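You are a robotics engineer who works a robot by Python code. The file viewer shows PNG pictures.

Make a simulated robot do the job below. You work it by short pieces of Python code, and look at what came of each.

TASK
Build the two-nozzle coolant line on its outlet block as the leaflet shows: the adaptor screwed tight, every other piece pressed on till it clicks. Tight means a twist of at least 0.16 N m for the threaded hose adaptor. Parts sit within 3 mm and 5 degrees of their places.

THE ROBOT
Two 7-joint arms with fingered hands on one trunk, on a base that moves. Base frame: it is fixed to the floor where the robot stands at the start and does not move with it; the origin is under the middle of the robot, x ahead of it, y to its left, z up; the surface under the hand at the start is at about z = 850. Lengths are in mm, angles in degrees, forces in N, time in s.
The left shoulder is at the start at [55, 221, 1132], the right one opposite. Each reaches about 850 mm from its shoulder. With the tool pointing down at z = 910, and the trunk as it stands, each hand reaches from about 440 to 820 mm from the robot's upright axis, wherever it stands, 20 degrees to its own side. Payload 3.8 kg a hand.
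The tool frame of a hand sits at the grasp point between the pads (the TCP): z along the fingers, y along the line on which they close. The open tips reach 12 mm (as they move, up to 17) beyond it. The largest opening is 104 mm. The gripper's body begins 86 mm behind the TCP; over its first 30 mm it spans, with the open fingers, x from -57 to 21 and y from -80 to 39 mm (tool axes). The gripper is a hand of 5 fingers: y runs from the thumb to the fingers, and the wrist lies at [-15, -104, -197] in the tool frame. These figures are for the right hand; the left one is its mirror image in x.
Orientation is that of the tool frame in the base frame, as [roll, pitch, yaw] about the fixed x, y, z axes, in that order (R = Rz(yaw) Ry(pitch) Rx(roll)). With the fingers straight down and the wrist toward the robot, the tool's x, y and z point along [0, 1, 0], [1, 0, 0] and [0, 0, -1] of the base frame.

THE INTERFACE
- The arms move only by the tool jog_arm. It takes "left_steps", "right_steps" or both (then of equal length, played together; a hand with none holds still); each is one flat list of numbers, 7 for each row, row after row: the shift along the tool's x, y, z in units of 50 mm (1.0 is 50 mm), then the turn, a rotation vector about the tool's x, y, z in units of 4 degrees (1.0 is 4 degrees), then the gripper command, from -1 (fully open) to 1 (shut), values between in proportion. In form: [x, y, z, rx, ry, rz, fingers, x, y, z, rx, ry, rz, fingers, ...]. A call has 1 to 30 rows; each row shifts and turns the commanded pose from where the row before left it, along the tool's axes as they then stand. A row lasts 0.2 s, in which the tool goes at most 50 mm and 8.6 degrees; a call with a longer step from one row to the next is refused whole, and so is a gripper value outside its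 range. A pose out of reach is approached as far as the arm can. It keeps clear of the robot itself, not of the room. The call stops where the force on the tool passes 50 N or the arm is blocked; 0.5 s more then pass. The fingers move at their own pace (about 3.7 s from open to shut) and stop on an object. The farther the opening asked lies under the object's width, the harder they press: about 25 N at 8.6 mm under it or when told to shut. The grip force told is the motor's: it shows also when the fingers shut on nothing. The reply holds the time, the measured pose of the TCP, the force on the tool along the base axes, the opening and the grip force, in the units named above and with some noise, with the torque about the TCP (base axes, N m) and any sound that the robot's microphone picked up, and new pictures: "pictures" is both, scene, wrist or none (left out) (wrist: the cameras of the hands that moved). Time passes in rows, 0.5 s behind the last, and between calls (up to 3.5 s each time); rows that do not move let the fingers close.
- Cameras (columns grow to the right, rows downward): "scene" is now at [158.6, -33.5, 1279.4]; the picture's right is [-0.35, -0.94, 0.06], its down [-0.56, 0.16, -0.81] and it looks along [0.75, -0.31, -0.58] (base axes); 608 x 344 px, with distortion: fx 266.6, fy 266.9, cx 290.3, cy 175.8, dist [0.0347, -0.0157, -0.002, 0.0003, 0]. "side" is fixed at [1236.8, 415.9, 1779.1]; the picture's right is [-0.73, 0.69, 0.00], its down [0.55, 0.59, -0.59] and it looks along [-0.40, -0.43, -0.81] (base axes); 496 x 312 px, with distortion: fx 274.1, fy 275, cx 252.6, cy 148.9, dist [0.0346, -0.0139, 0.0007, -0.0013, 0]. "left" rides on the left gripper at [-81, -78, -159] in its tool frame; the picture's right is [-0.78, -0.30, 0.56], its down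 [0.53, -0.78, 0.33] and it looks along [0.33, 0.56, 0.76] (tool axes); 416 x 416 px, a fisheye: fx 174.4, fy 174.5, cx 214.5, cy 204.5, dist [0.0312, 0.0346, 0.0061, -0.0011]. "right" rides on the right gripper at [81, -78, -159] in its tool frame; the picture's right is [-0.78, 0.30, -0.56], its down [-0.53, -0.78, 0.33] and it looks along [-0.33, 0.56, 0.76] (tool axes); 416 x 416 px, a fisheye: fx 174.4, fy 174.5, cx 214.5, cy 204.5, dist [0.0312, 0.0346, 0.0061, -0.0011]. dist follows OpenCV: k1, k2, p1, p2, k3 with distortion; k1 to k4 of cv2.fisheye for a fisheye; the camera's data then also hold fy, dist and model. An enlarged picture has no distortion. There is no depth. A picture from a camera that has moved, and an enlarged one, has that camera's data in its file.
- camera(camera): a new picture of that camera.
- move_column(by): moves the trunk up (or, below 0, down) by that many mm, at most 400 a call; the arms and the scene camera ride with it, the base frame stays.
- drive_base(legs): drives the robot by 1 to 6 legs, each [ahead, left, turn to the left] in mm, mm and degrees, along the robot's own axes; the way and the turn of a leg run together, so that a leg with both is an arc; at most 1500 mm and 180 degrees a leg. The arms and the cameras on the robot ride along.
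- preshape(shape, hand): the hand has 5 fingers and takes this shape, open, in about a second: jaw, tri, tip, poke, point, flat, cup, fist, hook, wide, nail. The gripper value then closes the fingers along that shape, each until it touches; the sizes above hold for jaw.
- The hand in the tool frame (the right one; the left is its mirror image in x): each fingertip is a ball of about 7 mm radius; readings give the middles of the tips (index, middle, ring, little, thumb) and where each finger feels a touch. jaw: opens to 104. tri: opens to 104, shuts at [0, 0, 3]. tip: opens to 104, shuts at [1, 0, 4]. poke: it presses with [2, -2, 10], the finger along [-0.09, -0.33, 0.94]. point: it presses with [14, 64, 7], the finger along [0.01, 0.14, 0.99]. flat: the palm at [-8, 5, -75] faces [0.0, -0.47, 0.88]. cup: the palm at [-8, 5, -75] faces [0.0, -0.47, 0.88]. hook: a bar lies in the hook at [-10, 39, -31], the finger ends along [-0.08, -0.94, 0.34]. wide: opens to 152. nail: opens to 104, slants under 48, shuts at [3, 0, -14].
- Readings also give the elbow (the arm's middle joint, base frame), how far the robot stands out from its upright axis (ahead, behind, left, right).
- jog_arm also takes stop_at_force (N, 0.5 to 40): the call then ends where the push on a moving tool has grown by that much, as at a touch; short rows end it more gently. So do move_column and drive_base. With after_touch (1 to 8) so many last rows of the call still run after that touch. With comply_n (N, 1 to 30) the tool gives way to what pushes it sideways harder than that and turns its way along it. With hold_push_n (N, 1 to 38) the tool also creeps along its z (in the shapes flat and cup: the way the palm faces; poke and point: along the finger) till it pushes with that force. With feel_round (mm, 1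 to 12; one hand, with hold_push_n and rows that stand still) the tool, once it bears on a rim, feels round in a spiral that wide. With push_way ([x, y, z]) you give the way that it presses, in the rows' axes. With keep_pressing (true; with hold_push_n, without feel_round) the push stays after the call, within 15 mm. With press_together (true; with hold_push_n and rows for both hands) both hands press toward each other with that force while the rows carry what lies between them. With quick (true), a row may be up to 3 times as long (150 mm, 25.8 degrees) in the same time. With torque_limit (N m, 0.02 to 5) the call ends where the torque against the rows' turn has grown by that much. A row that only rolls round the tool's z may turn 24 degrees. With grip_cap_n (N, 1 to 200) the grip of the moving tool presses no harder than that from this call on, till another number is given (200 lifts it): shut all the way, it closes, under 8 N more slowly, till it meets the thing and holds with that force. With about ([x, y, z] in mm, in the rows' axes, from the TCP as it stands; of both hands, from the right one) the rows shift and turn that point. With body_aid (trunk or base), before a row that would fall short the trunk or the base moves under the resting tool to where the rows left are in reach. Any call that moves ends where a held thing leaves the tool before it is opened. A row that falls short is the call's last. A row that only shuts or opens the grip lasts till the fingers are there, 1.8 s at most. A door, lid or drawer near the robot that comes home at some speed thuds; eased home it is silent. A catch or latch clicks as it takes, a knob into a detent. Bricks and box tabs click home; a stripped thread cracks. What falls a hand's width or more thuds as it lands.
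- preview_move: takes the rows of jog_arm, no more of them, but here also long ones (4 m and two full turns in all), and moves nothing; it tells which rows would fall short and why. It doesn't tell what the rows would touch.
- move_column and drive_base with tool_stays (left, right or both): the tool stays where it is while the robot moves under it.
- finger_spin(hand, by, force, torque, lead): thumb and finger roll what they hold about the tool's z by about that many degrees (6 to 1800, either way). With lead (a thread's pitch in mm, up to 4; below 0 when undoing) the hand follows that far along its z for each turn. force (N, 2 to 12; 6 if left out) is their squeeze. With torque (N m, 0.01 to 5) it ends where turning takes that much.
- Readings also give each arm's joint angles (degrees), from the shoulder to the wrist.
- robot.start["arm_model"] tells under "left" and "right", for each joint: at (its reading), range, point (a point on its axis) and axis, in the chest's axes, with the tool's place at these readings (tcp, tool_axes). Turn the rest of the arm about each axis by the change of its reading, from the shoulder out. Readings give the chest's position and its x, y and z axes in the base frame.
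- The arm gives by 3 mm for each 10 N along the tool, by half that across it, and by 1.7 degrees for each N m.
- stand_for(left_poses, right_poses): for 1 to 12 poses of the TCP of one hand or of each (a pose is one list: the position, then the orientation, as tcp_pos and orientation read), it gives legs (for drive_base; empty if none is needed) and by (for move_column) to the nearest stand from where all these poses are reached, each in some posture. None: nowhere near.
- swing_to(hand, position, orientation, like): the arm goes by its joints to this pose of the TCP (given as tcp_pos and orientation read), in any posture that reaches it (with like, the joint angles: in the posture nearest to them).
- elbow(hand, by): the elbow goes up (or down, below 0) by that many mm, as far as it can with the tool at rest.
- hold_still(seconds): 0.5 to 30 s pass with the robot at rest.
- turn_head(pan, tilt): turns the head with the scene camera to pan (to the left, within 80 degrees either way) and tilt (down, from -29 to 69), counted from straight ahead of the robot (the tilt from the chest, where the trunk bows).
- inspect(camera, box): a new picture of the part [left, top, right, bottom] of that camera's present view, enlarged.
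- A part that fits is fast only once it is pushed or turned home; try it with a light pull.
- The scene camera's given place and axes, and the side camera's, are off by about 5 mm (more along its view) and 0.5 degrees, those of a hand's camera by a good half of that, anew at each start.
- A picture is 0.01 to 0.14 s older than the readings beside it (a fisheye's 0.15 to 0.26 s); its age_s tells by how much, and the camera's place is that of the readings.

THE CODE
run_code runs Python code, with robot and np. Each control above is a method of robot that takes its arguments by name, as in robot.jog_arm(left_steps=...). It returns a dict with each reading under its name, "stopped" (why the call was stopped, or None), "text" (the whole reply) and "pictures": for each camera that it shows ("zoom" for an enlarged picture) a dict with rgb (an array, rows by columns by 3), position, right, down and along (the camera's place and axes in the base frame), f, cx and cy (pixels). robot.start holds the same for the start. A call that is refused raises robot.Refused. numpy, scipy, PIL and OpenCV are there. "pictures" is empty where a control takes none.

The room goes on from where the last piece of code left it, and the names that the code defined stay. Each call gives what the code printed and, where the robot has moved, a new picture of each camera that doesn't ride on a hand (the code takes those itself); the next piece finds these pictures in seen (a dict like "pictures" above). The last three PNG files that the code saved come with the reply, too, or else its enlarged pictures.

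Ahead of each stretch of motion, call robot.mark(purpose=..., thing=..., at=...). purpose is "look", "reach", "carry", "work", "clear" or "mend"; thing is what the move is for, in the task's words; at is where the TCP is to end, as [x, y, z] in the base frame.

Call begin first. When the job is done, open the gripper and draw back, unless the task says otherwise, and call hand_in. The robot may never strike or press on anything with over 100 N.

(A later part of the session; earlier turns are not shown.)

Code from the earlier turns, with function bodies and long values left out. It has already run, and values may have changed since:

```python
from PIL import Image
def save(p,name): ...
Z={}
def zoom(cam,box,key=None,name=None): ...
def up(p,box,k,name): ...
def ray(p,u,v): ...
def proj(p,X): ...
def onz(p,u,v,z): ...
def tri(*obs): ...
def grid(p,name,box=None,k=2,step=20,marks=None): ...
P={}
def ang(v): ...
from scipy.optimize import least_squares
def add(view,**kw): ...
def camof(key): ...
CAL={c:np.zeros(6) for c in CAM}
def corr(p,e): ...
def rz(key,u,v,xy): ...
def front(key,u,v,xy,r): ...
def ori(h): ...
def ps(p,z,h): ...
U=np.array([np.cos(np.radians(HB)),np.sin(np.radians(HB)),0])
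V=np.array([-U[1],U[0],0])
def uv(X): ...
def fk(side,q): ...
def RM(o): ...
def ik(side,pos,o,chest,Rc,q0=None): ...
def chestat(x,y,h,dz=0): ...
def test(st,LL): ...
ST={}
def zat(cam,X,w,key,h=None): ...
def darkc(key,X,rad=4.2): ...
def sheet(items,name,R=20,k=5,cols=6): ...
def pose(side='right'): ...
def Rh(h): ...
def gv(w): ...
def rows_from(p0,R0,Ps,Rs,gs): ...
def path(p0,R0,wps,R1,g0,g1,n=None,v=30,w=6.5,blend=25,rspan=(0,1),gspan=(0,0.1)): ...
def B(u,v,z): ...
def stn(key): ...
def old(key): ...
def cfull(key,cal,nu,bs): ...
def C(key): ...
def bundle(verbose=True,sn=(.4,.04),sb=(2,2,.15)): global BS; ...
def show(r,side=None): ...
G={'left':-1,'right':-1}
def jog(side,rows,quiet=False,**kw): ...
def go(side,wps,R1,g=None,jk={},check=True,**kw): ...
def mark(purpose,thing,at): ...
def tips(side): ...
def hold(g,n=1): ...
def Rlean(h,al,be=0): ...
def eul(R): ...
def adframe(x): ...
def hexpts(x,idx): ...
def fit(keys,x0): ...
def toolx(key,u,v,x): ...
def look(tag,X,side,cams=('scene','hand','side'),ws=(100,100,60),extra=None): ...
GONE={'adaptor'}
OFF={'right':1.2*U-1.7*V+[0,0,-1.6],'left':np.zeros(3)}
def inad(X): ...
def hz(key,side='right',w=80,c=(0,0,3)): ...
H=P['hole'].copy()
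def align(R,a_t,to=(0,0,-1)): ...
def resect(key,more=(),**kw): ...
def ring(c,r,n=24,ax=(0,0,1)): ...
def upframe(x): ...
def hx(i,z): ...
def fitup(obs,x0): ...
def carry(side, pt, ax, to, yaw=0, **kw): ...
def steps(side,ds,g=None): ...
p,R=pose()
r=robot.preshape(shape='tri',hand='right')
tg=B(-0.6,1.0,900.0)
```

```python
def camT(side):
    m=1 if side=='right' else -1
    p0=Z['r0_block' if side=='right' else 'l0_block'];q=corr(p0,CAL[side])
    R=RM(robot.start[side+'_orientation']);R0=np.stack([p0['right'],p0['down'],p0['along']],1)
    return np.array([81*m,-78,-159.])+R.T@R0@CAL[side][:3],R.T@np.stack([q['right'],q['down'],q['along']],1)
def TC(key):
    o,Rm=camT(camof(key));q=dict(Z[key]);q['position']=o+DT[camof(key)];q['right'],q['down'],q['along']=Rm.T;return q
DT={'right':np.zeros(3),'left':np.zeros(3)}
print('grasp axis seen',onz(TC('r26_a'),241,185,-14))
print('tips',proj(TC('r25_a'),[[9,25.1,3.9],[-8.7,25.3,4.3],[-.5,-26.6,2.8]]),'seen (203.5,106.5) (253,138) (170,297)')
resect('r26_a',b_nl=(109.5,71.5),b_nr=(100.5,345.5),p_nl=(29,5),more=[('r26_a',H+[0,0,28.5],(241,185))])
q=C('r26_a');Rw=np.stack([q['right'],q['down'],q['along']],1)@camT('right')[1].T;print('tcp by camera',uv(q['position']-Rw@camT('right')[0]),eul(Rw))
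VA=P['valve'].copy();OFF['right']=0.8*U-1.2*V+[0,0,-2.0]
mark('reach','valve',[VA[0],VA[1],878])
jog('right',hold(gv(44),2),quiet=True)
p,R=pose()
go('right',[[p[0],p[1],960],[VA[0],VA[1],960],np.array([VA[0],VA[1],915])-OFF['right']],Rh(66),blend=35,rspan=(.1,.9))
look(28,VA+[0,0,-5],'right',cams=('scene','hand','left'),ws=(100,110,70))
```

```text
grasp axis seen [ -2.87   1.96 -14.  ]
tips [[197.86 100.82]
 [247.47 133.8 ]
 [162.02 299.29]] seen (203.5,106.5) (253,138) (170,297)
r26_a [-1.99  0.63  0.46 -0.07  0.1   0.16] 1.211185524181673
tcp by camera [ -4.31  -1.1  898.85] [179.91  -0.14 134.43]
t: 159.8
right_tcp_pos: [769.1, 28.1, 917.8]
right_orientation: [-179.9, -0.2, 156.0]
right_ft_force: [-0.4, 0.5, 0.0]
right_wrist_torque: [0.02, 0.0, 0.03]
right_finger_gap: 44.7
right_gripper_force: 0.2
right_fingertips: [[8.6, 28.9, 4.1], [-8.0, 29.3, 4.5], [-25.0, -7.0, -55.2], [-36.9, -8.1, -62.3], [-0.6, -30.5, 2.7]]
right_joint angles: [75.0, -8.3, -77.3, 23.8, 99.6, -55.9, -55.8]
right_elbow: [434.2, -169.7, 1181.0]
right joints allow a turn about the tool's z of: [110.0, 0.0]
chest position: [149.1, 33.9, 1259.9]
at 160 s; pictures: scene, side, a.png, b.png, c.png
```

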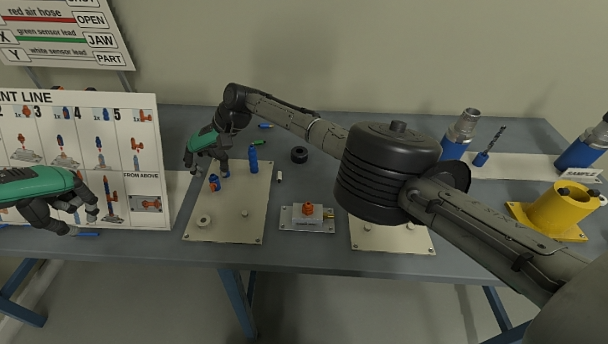

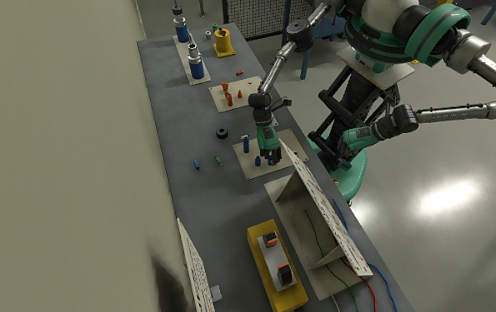

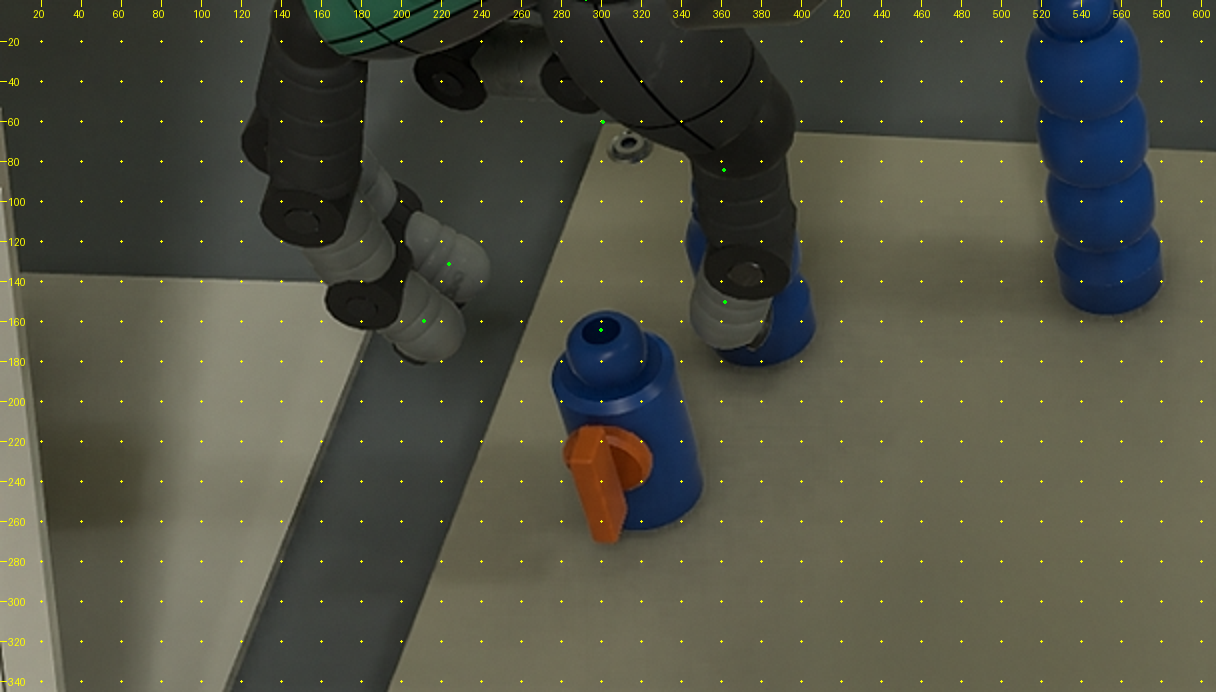

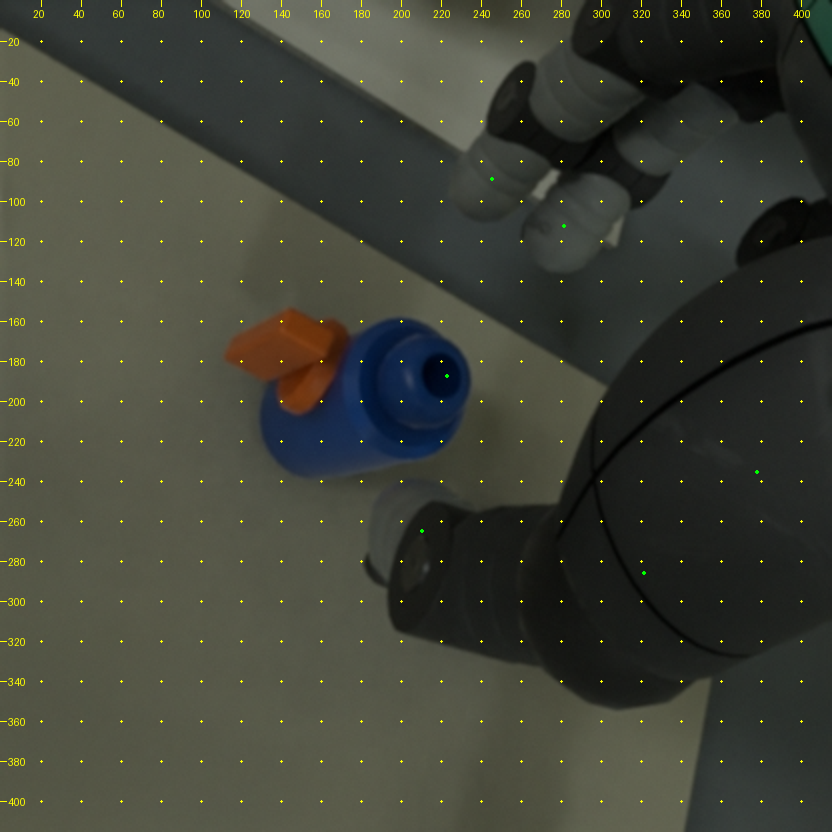

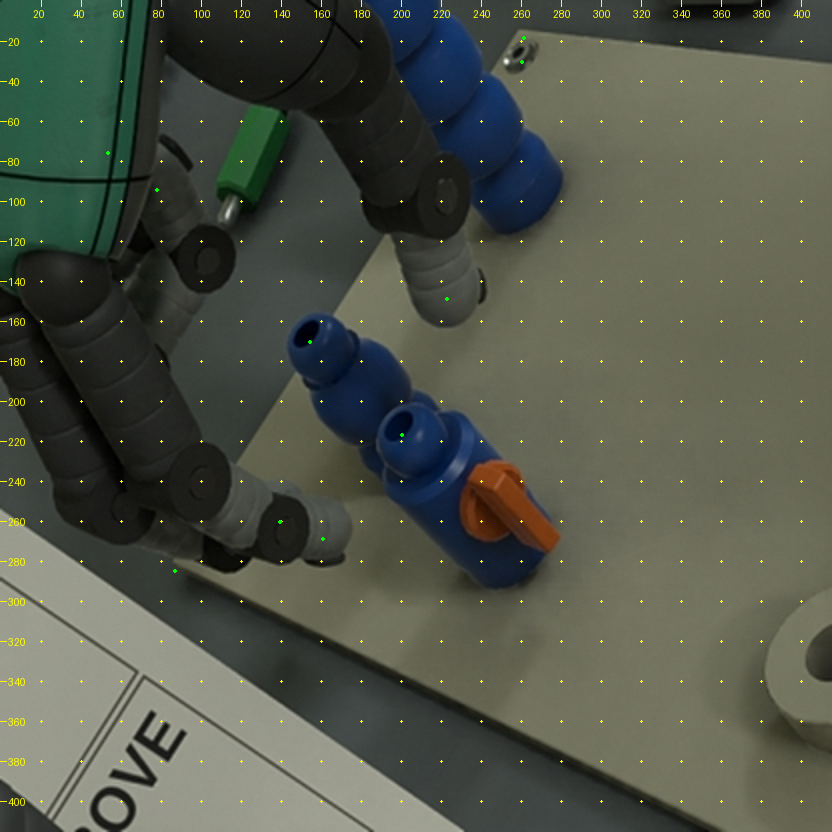

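```python
resect('l28_a',valve=(199,213),short=(152.7,166.3),Lcorner_fr=(259.5,14))
tp=tips('right');E=[]
for i,o in ((0,[(215,163),(160,265)]),(4,[(363,155),(222.5,146.5)])):
    X,res=tri(*[(C(k),*c) for k,c in zip(('s28_a','l28_a'),o) if c]);print(i,uv(X)-uv(tp[i]),np.array(res));E.append(X-tp[i])
p,R=pose();E=np.mean(E,0);print('valve in tool by tips',R.T@(VA-p-E))
print('by hand camera',onz(TC('r28_a'),220,187,(R.T@(VA-p-E))[2]))
print(robot.preview_move(right_steps=[0,0,40/50,0,0,0,G['right']])['text'])
```

```text
l28_a [ 0.18  0.64  0.36 -0.14  0.06  0.07] 0.19134300639302637
0 [ 0.54 -0.67 -1.5 ] [0.58 0.58]
4 [-0.11 -0.1  -1.75] [0.57 0.57]
valve in tool by tips [-0.75 -2.18 12.19]
by hand camera [-1.4  -1.97 12.19]
right hand would fall short: row 1 (row 1: the arm is stretched; short by 20.0 mm and 0.0 degrees; the last pose is in reach with the trunk moved by -150.0 mm; with body_aid the robot looks for a place from which the rows are in reach)
right fingertips at the last pose, as now bent (base frame): [[773.0, 57.0, 873.0], [788.0, 50.0, 873.0], [789.0, 11.0, 932.0], [800.0, 5.0, 939.0], [757.0, 0.0, 874.0]]
at 160 s; pictures: scene, side
```

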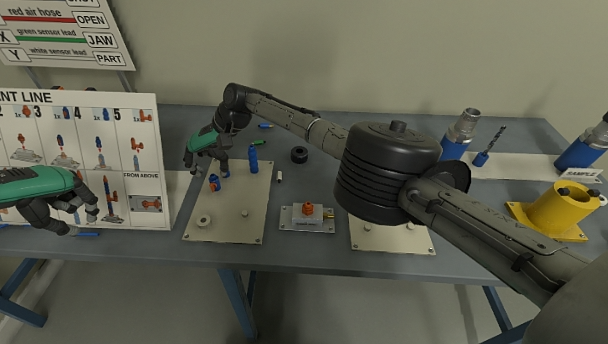

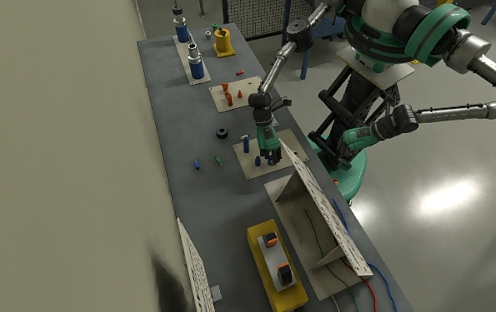

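```python
r=show(robot.move_column(by=-80,tool_stays='both'),'right')
look(29,VA+[0,0,-5],'right',cams=('scene','hand','left'),ws=(100,110,70))
p,R=pose();print('valve in tool by readings',R.T@(VA-p-E))
print(darkc('r29_a',VA));c=darkc('r29_a',VA)
if c: print(onz(TC('r29_a'),*c,(R.T@(VA-p-E))[2]))
print(robot.preview_move(right_steps=[0,0,40/50,0,0,0,G['right']])['text'])
```

```text
t: 161.8
right_tcp_pos: [768.6, 27.1, 918.4]
right_orientation: [-179.9, -0.1, 156.0]
right_ft_force: [-0.4, 0.3, 0.1]
right_wrist_torque: [0.0, 0.02, -0.01]
right_finger_gap: 44.7
right_gripper_force: 0.0
right_fingertips: [[8.6, 28.9, 4.1], [-8.0, 29.3, 4.5], [-25.0, -7.0, -55.2], [-36.9, -8.1, -62.3], [-0.6, -30.5, 2.7]]
right_joint angles: [84.5, 4.2, -78.7, 50.1, 95.6, -59.3, -37.1]
right_elbow: [455.0, -237.2, 1123.9]
chest position: [168.1, 30.4, 1180.8]
valve in tool by readings [-0.78 -1.06 12.79]
(np.float64(219.9378698224852), np.float64(186.59467455621302))
[-0.76 -1.74 12.79]
every row is in reach
right fingertips at the last pose, as now bent (base frame): [[772.0, 57.0, 873.0], [788.0, 50.0, 873.0], [789.0, 11.0, 932.0], [799.0, 5.0, 939.0], [757.0, 0.0, 874.0]]
at 162 s; pictures: scene, side, a.png, b.png, c.png
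```

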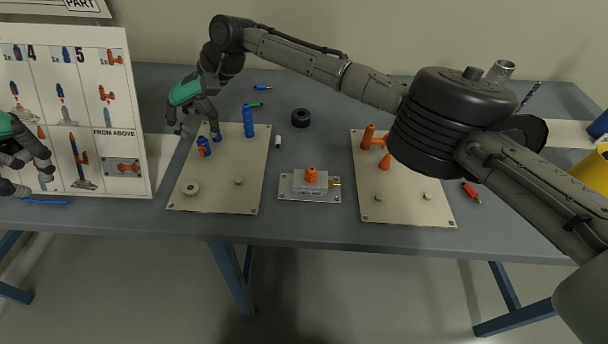

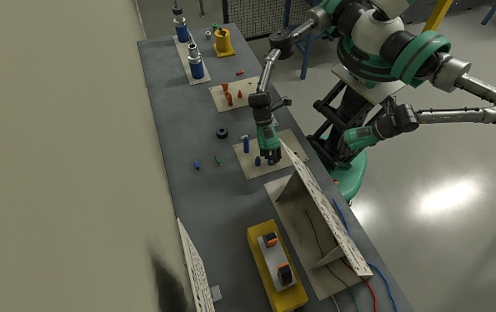

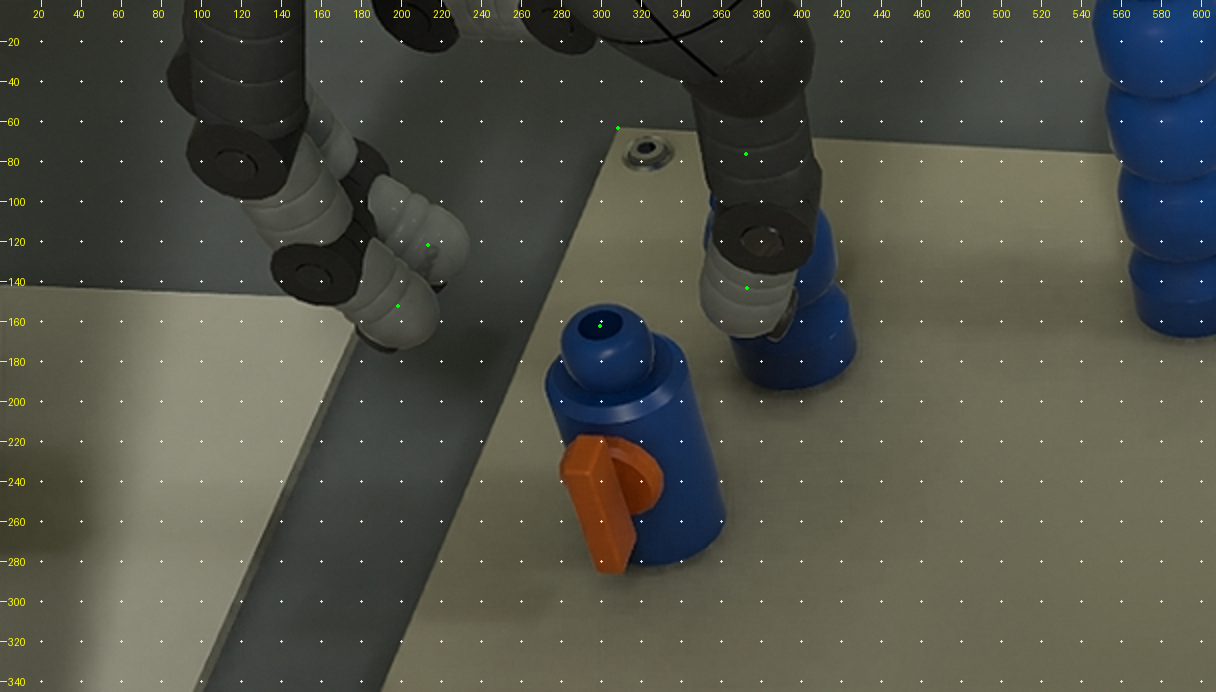

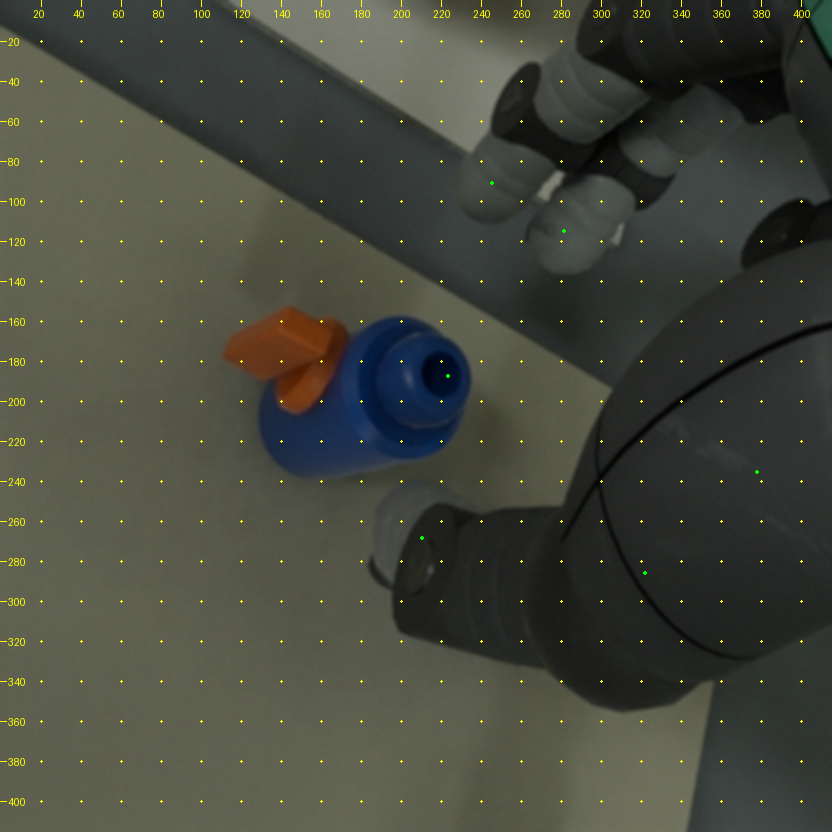

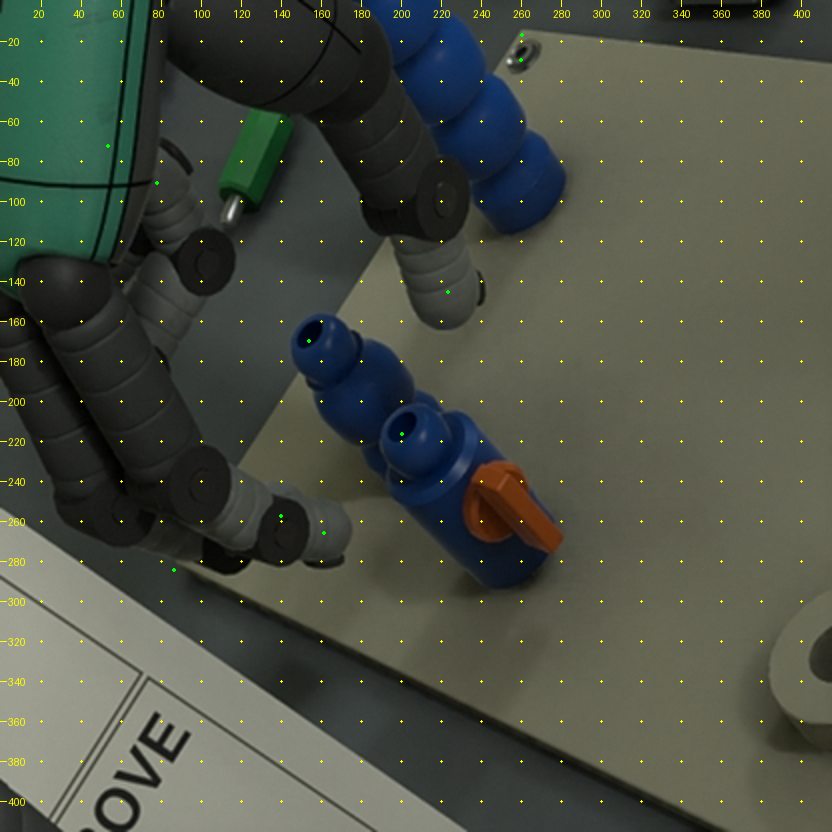

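```python
p,R=pose()
go('right',[p+R@np.array([-0.8,-2.0,40])],R,g=gv(38),n=5,jk=dict(quiet=True))
hz('r30_a',c=(0,0,-5),w=100);c=darkc('r30_a',VA);print('top in tool',onz(TC('r30_a'),*c,-27.5) if c else None,ST['right_tcp_pos'],ST['right_ft_force'])
jog('right',hold(gv(10),4),grip_cap_n=10)
look(31,VA+[0,0,-22],'right',cams=('scene','hand','left'),ws=(100,100,70))
```

```text
top in tool [ -1.33   0.14 -27.5 ] [768.9, 25.0, 877.9] [-0.2, 0.6, -0.6]
t: 165.2
right_tcp_pos: [768.8, 25.0, 877.7]
right_orientation: [-179.9, -0.1, 156.0]
right_ft_force: [-0.7, -0.5, -0.2]
right_mean force: [-0.12, -0.03, 0.23]
right_wrist_torque: [-0.01, 0.01, 0.01]
right_finger_gap: 16.6
right_gripper_force: 10.0
right_fingertips: [[10.1, 15.6, 4.0], [-9.7, 15.0, 2.6], [-23.5, -6.2, -63.7], [-35.7, -5.8, -68.7], [-1.3, -17.0, 2.6]]
right_touch: [[7.7, 11.8, 4.2], [-6.0, 10.5, 2.9], -, -, [0.5, -12.3, 2.5]]
right_joint angles: [80.6, 3.1, -78.6, 47.1, 94.5, -56.8, -40.6]
right_elbow: [451.1, -229.9, 1104.1]
right joints allow a turn about the tool's z of: [120.0, -10.0]
chest position: [168.6, 30.3, 1180.8]
at 165 s; pictures: scene, side, a.png, b.png, c.png
```

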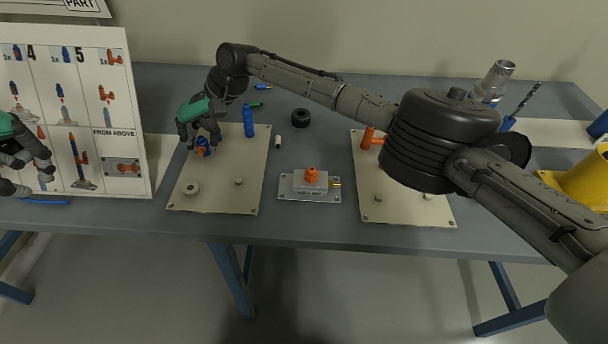

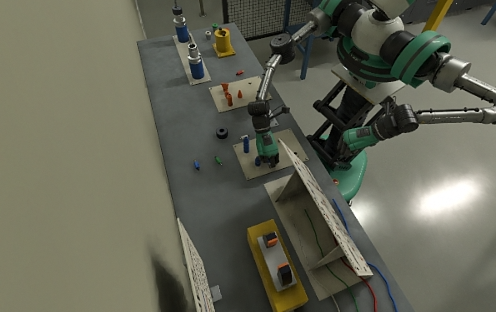

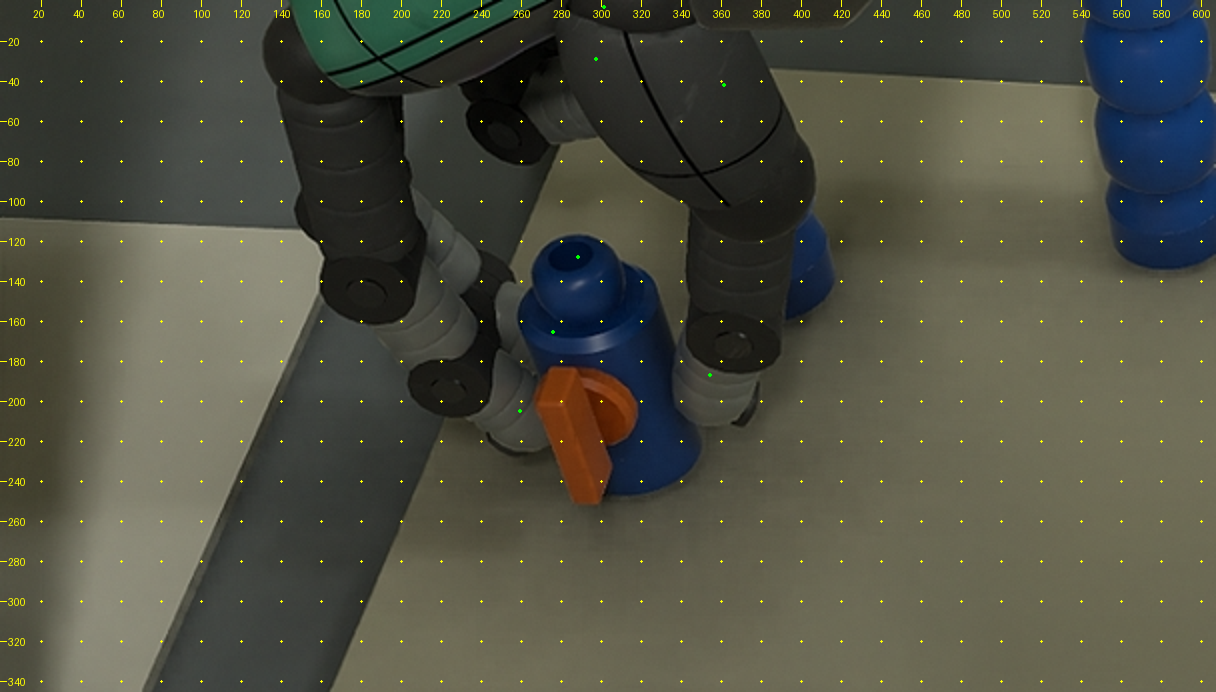

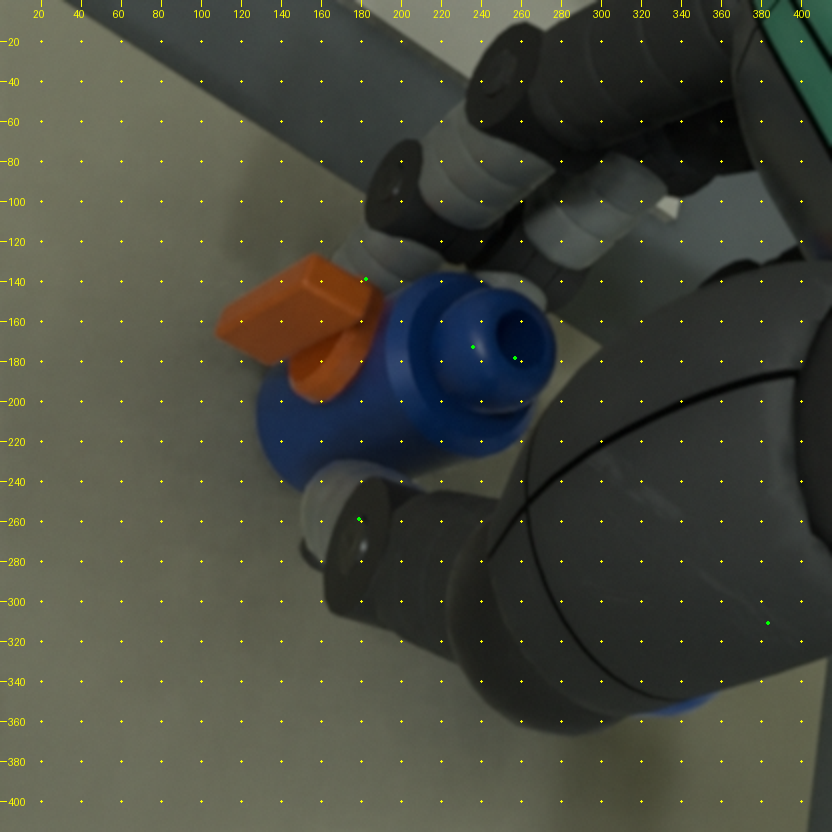

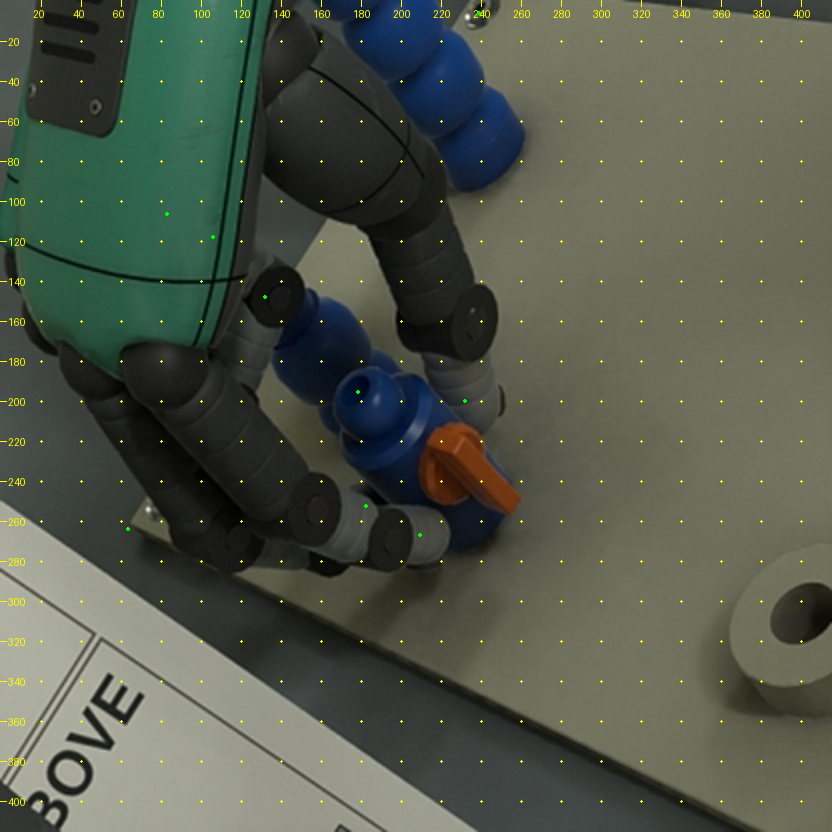

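```python
mark('carry','valve',[H[0],H[1],926])
p,R=pose();GONE.add('valve')
go('right',[p+[0,0,16]],R,n=5)
look(32,VA+[0,0,-6],'right',cams=('scene','hand','left'),ws=(100,100,70),extra=[VA+[0,0,16]]+ring(VA+[0,0,16-51],12))
```

```text
t: 166.6
right_tcp_pos: [768.2, 24.8, 892.8]
right_orientation: [-179.9, -0.1, 156.0]
right_ft_force: [0.0, 0.0, -0.2]
right_wrist_torque: [-0.03, -0.02, -0.01]
right_finger_gap: 16.0
right_gripper_force: 10.1
right_fingertips: [[10.1, 15.6, 4.0], [-9.7, 15.0, 2.6], [-25.0, -5.2, -64.3], [-37.0, -5.7, -70.1], [0.0, -17.2, 2.7]]
right_touch: [[6.8, 11.9, 4.2], [-6.2, 10.0, 2.7], -, -, [0.9, -12.0, 3.2]]
right_joint angles: [81.8, 3.7, -78.1, 48.7, 94.2, -58.0, -39.0]
right_elbow: [453.5, -233.1, 1108.9]
right joints allow a turn about the tool's z of: [120.0, -20.0]
chest position: [168.6, 30.3, 1180.8]
at 167 s; pictures: scene, side, a.png, b.png, c.png
```

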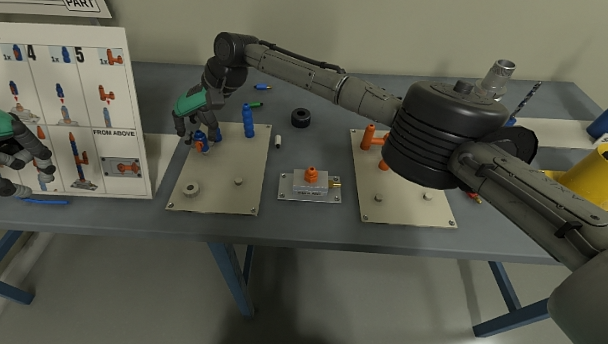

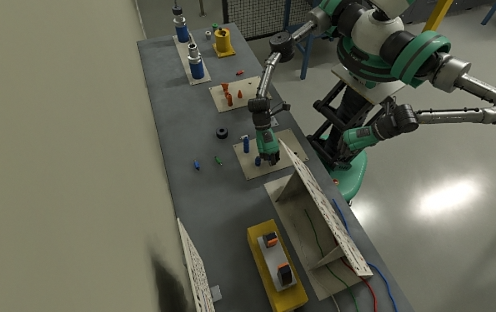

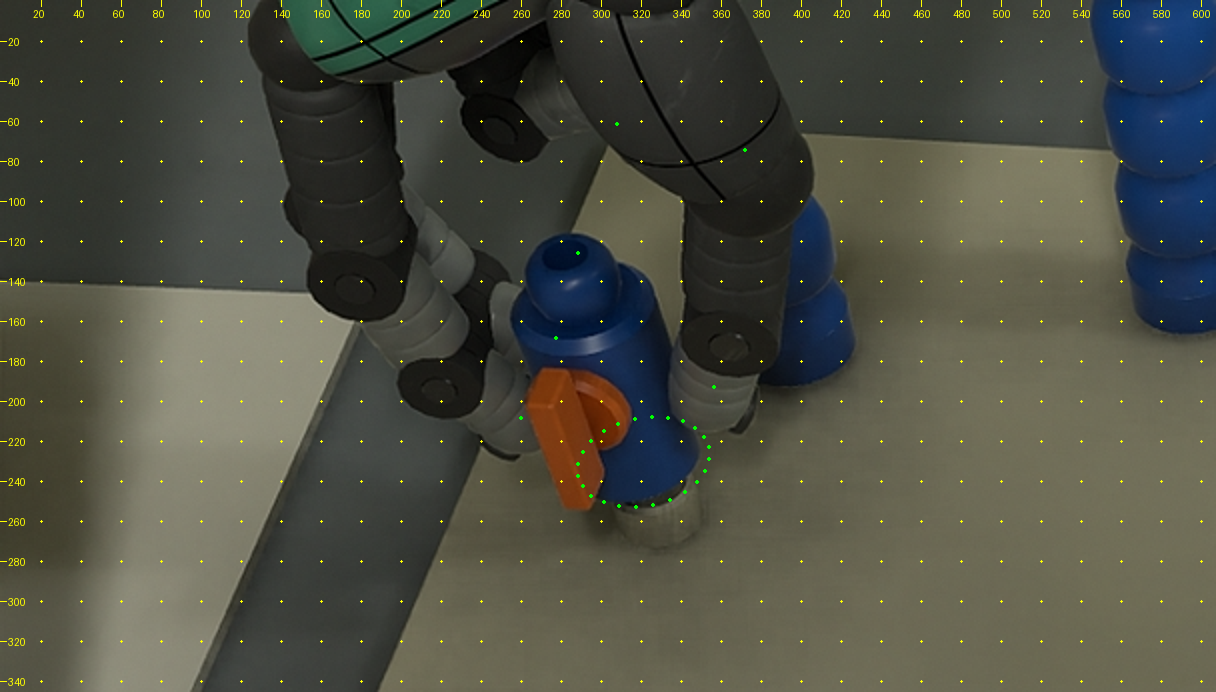

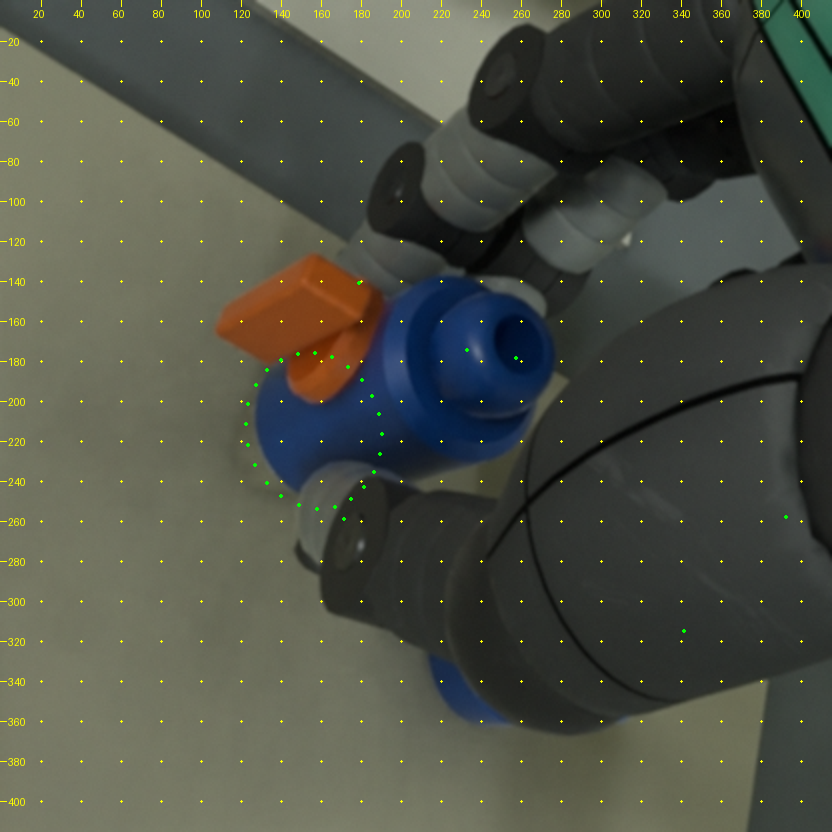

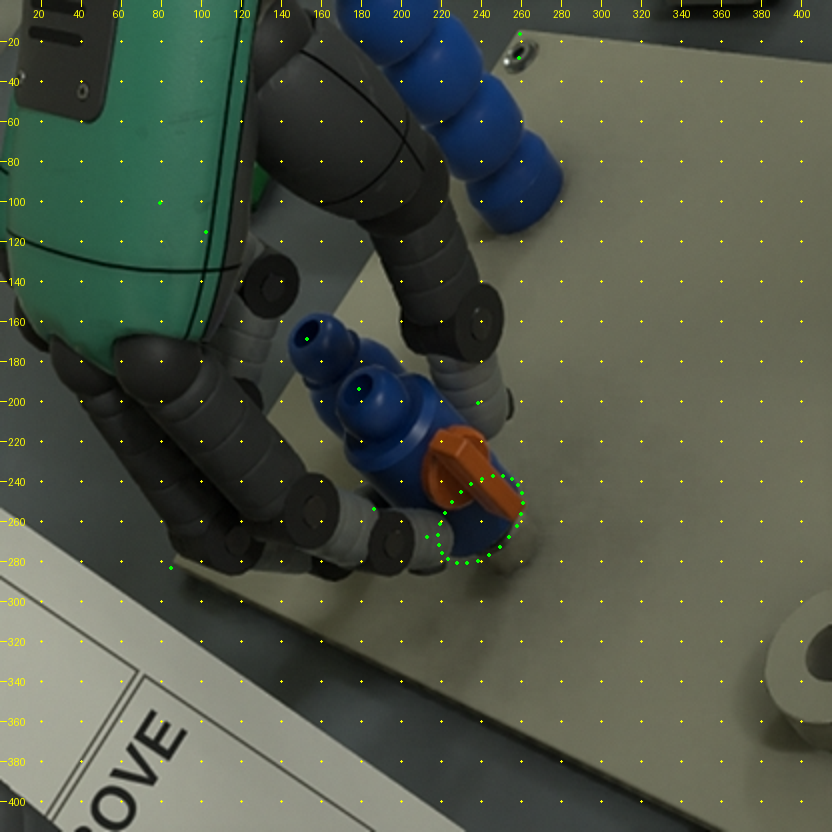

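```python
p,R=pose();OFF['right']=np.array([0,0,-1.8])-0.8*V
tg=np.array([H[0],H[1],940])-OFF['right']
go('right',[[p[0],p[1],958],[tg[0],tg[1],958],tg],Rh(66),v=24,blend=40)
def stack(z,r=12): return ring([H[0],H[1],z],r)+[np.array([H[0],H[1],z])]
look(33,H+[0,0,40],'right',cams=('scene','hand','left'),ws=(110,120,55),extra=stack(916.5,11.5)+[H+[0,0,967.5-883]])
```

```text
t: 170.5
right_tcp_pos: [602.1, -165.5, 941.5]
right_orientation: [-179.9, -0.1, 156.0]
right_ft_force: [0.3, -0.5, 0.4]
right_wrist_torque: [0.02, -0.01, -0.02]
right_finger_gap: 16.0
right_gripper_force: 9.5
right_fingertips: [[10.1, 15.6, 4.0], [-9.7, 15.0, 2.6], [-25.0, -5.2, -64.3], [-37.0, -5.7, -70.1], [0.0, -17.2, 2.7]]
right_touch: [[6.8, 11.1, 3.6], [-5.8, 10.1, 3.1], -, -, [1.1, -11.4, 2.7]]
right_joint angles: [78.4, 57.1, -75.0, 108.0, 98.9, -60.2, -30.9]
right_elbow: [302.5, -453.1, 1128.6]
right joints allow a turn about the tool's z of: [180.0, -150.0]
chest position: [168.6, 30.3, 1181.1]
at 171 s; pictures: scene, side, a.png, b.png, c.png
```

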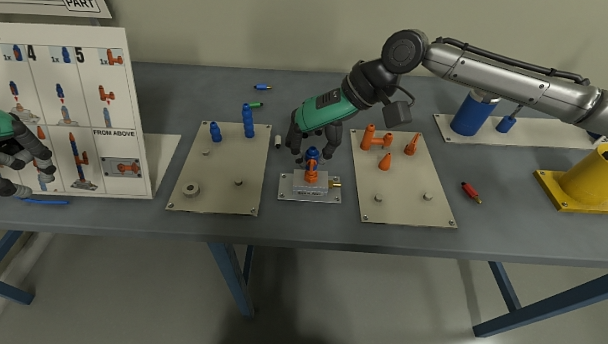

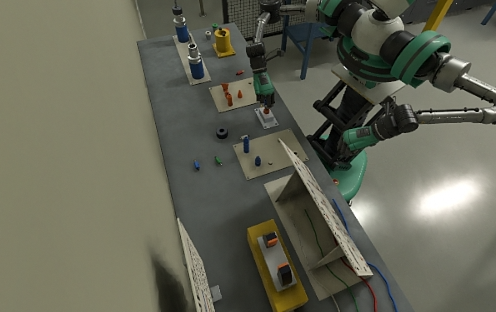

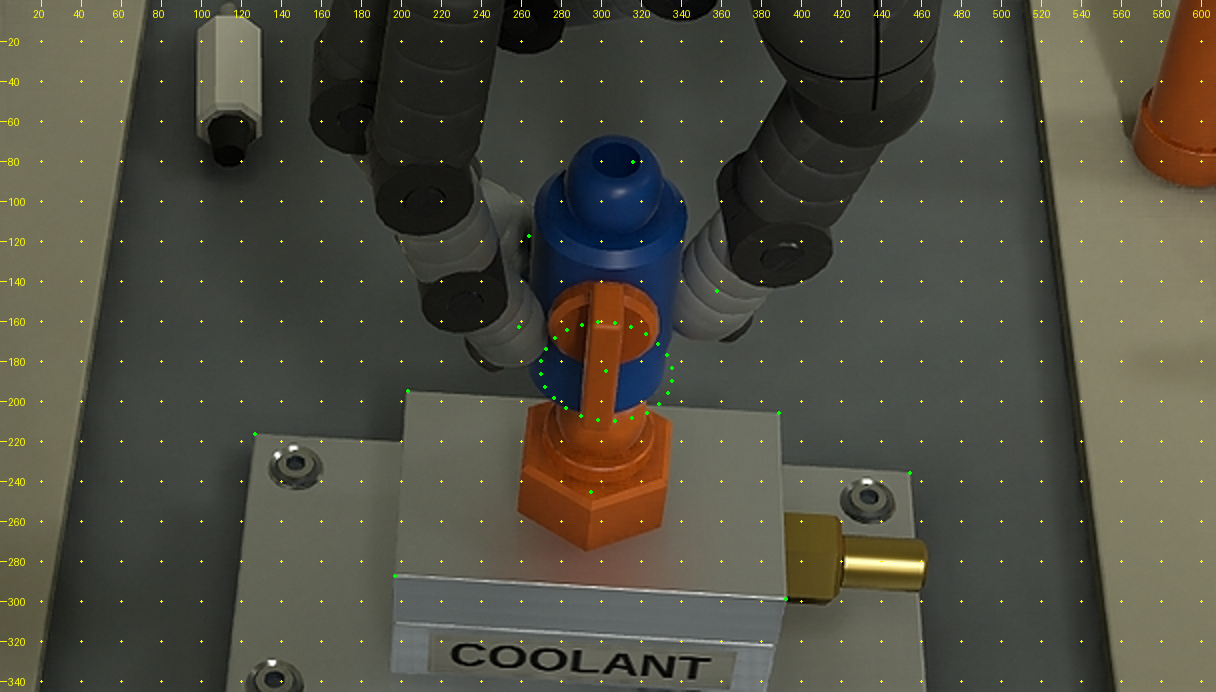

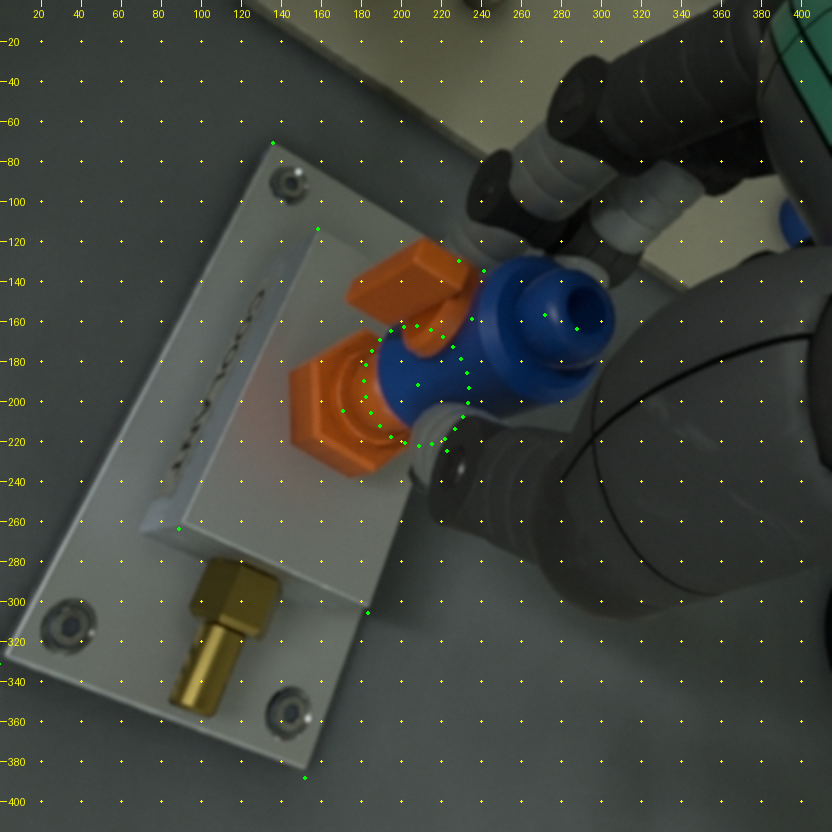

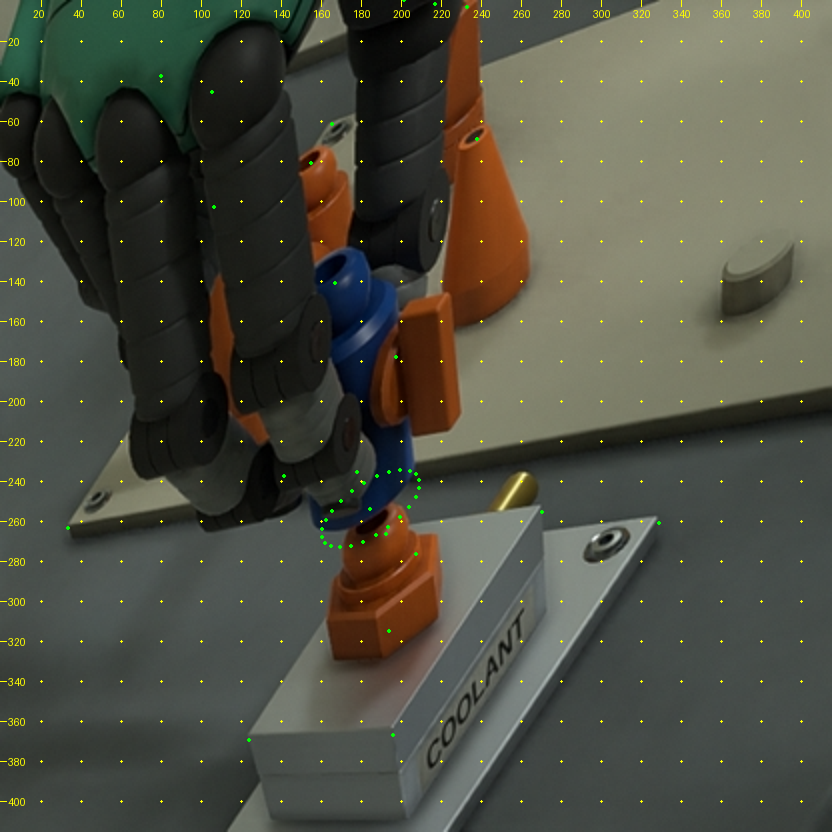

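```python
resect('r33_a',b_nr=(90.7,260.5),b_fr=(183.7,302),p_nl=(136,69.5),p_fr=(152.5,383.5),p_nr=(2,327))
resect('l33_a',b_nl=(195.3,363.3),b_fl=(124,366),b_nr=(269.5,251.7),p_nr=(328.3,257),round=(237,66.3))
def fitpart(obs,x0,yaw=True):
    # obs: ('p',key,model pt,u,v) | ('r',key,(r,z),u,v) ring edge | ('c',key,r,u,v) cylinder side | ('s',key,(r,z),u,v) sphere edge ; model origin = bottom centre
    Q={o[1]:C(o[1]) for o in obs};T=np.linspace(0,2*np.pi,361)
    def f(x):
        c,R=upframe(x);r=[]
        for t,k,m,u,v in obs:
            q=Q[k];sc=q['f']/((c-q['position'])@q['along'])
            if t=='p': r+=list(proj(q,c+R@np.array(m,float))-[u,v])
            elif t=='r':
                pts=proj(q,c+np.stack([m[0]*np.cos(T),m[0]*np.sin(T),0*T+m[1]],1)@R.T);i=np.linalg.norm(pts[:-1]-[u,v],axis=1).argmin();d=pts[i+1]-pts[i];e=np.array([u,v])-pts[i];r.append((d[0]*e[1]-d[1]*e[0])/np.linalg.norm(d))
            elif t=='c':
                o,d=ray(q,u,v);n=np.cross(d,R[:,2]);n/=np.linalg.norm(n);r.append((abs((c-o)@n)-m)*sc)
            elif t=='s':
                o,d=ray(q,u,v);r.append((np.linalg.norm(np.cross(c+m[1]*R[:,2]-o,d))-m[0])*sc)
        r.append(1e-3*(x[5]-x0[5]));return r
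    s=least_squares(f,x0,diff_step=None);c,R=upframe(s.x);sd=np.sqrt(np.diag(np.linalg.inv(s.jac.T@s.jac)))*.7
    print('bottom uvz',s.x[:3],'tilt to u,v',np.degrees([R[:,2]@U,R[:,2]@V]),'yaw',round(s.x[5],1),'sd',sd,'\nres',np.round(s.fun[:-1],1));return c,R
def crops(keys,X,marks,name,mm=(30,48),px=5):
    tiles=[]
    for k in keys:
        q=C(k);c=proj(q,X);sc=q['f']/((X-q['position'])@q['along']);a,b=(mm if camof(k) in('scene','side') or np.linalg.norm(X-q['position'])>300 else (mm[1]*.8,mm[1]*.8))
        if camof(k) in('left','right') and np.linalg.norm(X-q['position'])>300: b*=1.1
        box=(int(c[0]-a*sc),int(c[1]-b*sc),int(c[0]+a*sc),int(c[1]+b*sc));kk=max(2,int(900/(box[3]-box[1])))
        grid(Z[k],'/tmp/t.png',box=box,k=kk,step=10,marks=proj(q,marks));tiles.append(Image.open('/tmp/t.png').copy())
    for t,n in zip(tiles,('a.png','b.png','c.png')): t.save(n)
obs=[('p','s33_a',[0,0,51.3],309,79),('p','r33_a',[0,0,51.3],292.5,151),('p','l33_a',[0,0,51.3],165,133.5),
('p','s33_a',[26,0,41],303.3,162),('p','s33_a',[26,0,15],298.3,214),('p','r33_a',[26,0,41],208.5,123),('p','r33_a',[26,0,15],174.5,144.5),('p','l33_a',[26,0,41],222,150),('p','l33_a',[26,0,15],227,210.5),
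('r','s33_a',(12,0),264.5,184),('r','s33_a',(12,0),332,184),('r','s33_a',(12,0),315,204),('r','r33_a',(12,0),188,185),('r','r33_a',(12,0),195,206),('r','l33_a',(12,0),155,258),('r','l33_a',(12,0),185,256),('r','l33_a',(12,0),205.5,233)]
c,Ra=fitpart(obs,[0,0,917,0,0,157])
def vmarks(c,Ra): return ring(c,12,ax=Ra[:,2])+ring(c+51.3*Ra[:,2],4,12,ax=Ra[:,2])+[c+Ra@np.array([26,y,z]) for y in(-2.3,2.3) for z in(15,41)]
crops(['s33_a','r33_a','l33_a'],c+[0,0,20],vmarks(c,Ra),'')
```

```text
r33_a [ 0.18  0.24 -2.13 -0.12  0.01  0.03] 0.4125717152439848
l33_a [-0.27  1.97 -0.25 -0.    0.01  0.08] 0.6593427270130405
bottom uvz [  1.24   1.53 918.75] tilt to u,v [-2.89  0.9 ] yaw 156.3 sd [0.15 0.15 0.13 0.24 0.2  0.32] 
res [ 0.2 -1.7 -2.3 -0.  -0.1  0.9  1.6 -1.9  1.2 -3.7 -1.7 -2.4 -0.8 -1.1  0.5 -0.3 -0.5  1.2  1.2 -0.8  1.5 -1.  -0.1 -0.6 -4.8  0.8]
at 171 s; pictures: a.png, b.png, c.png
```

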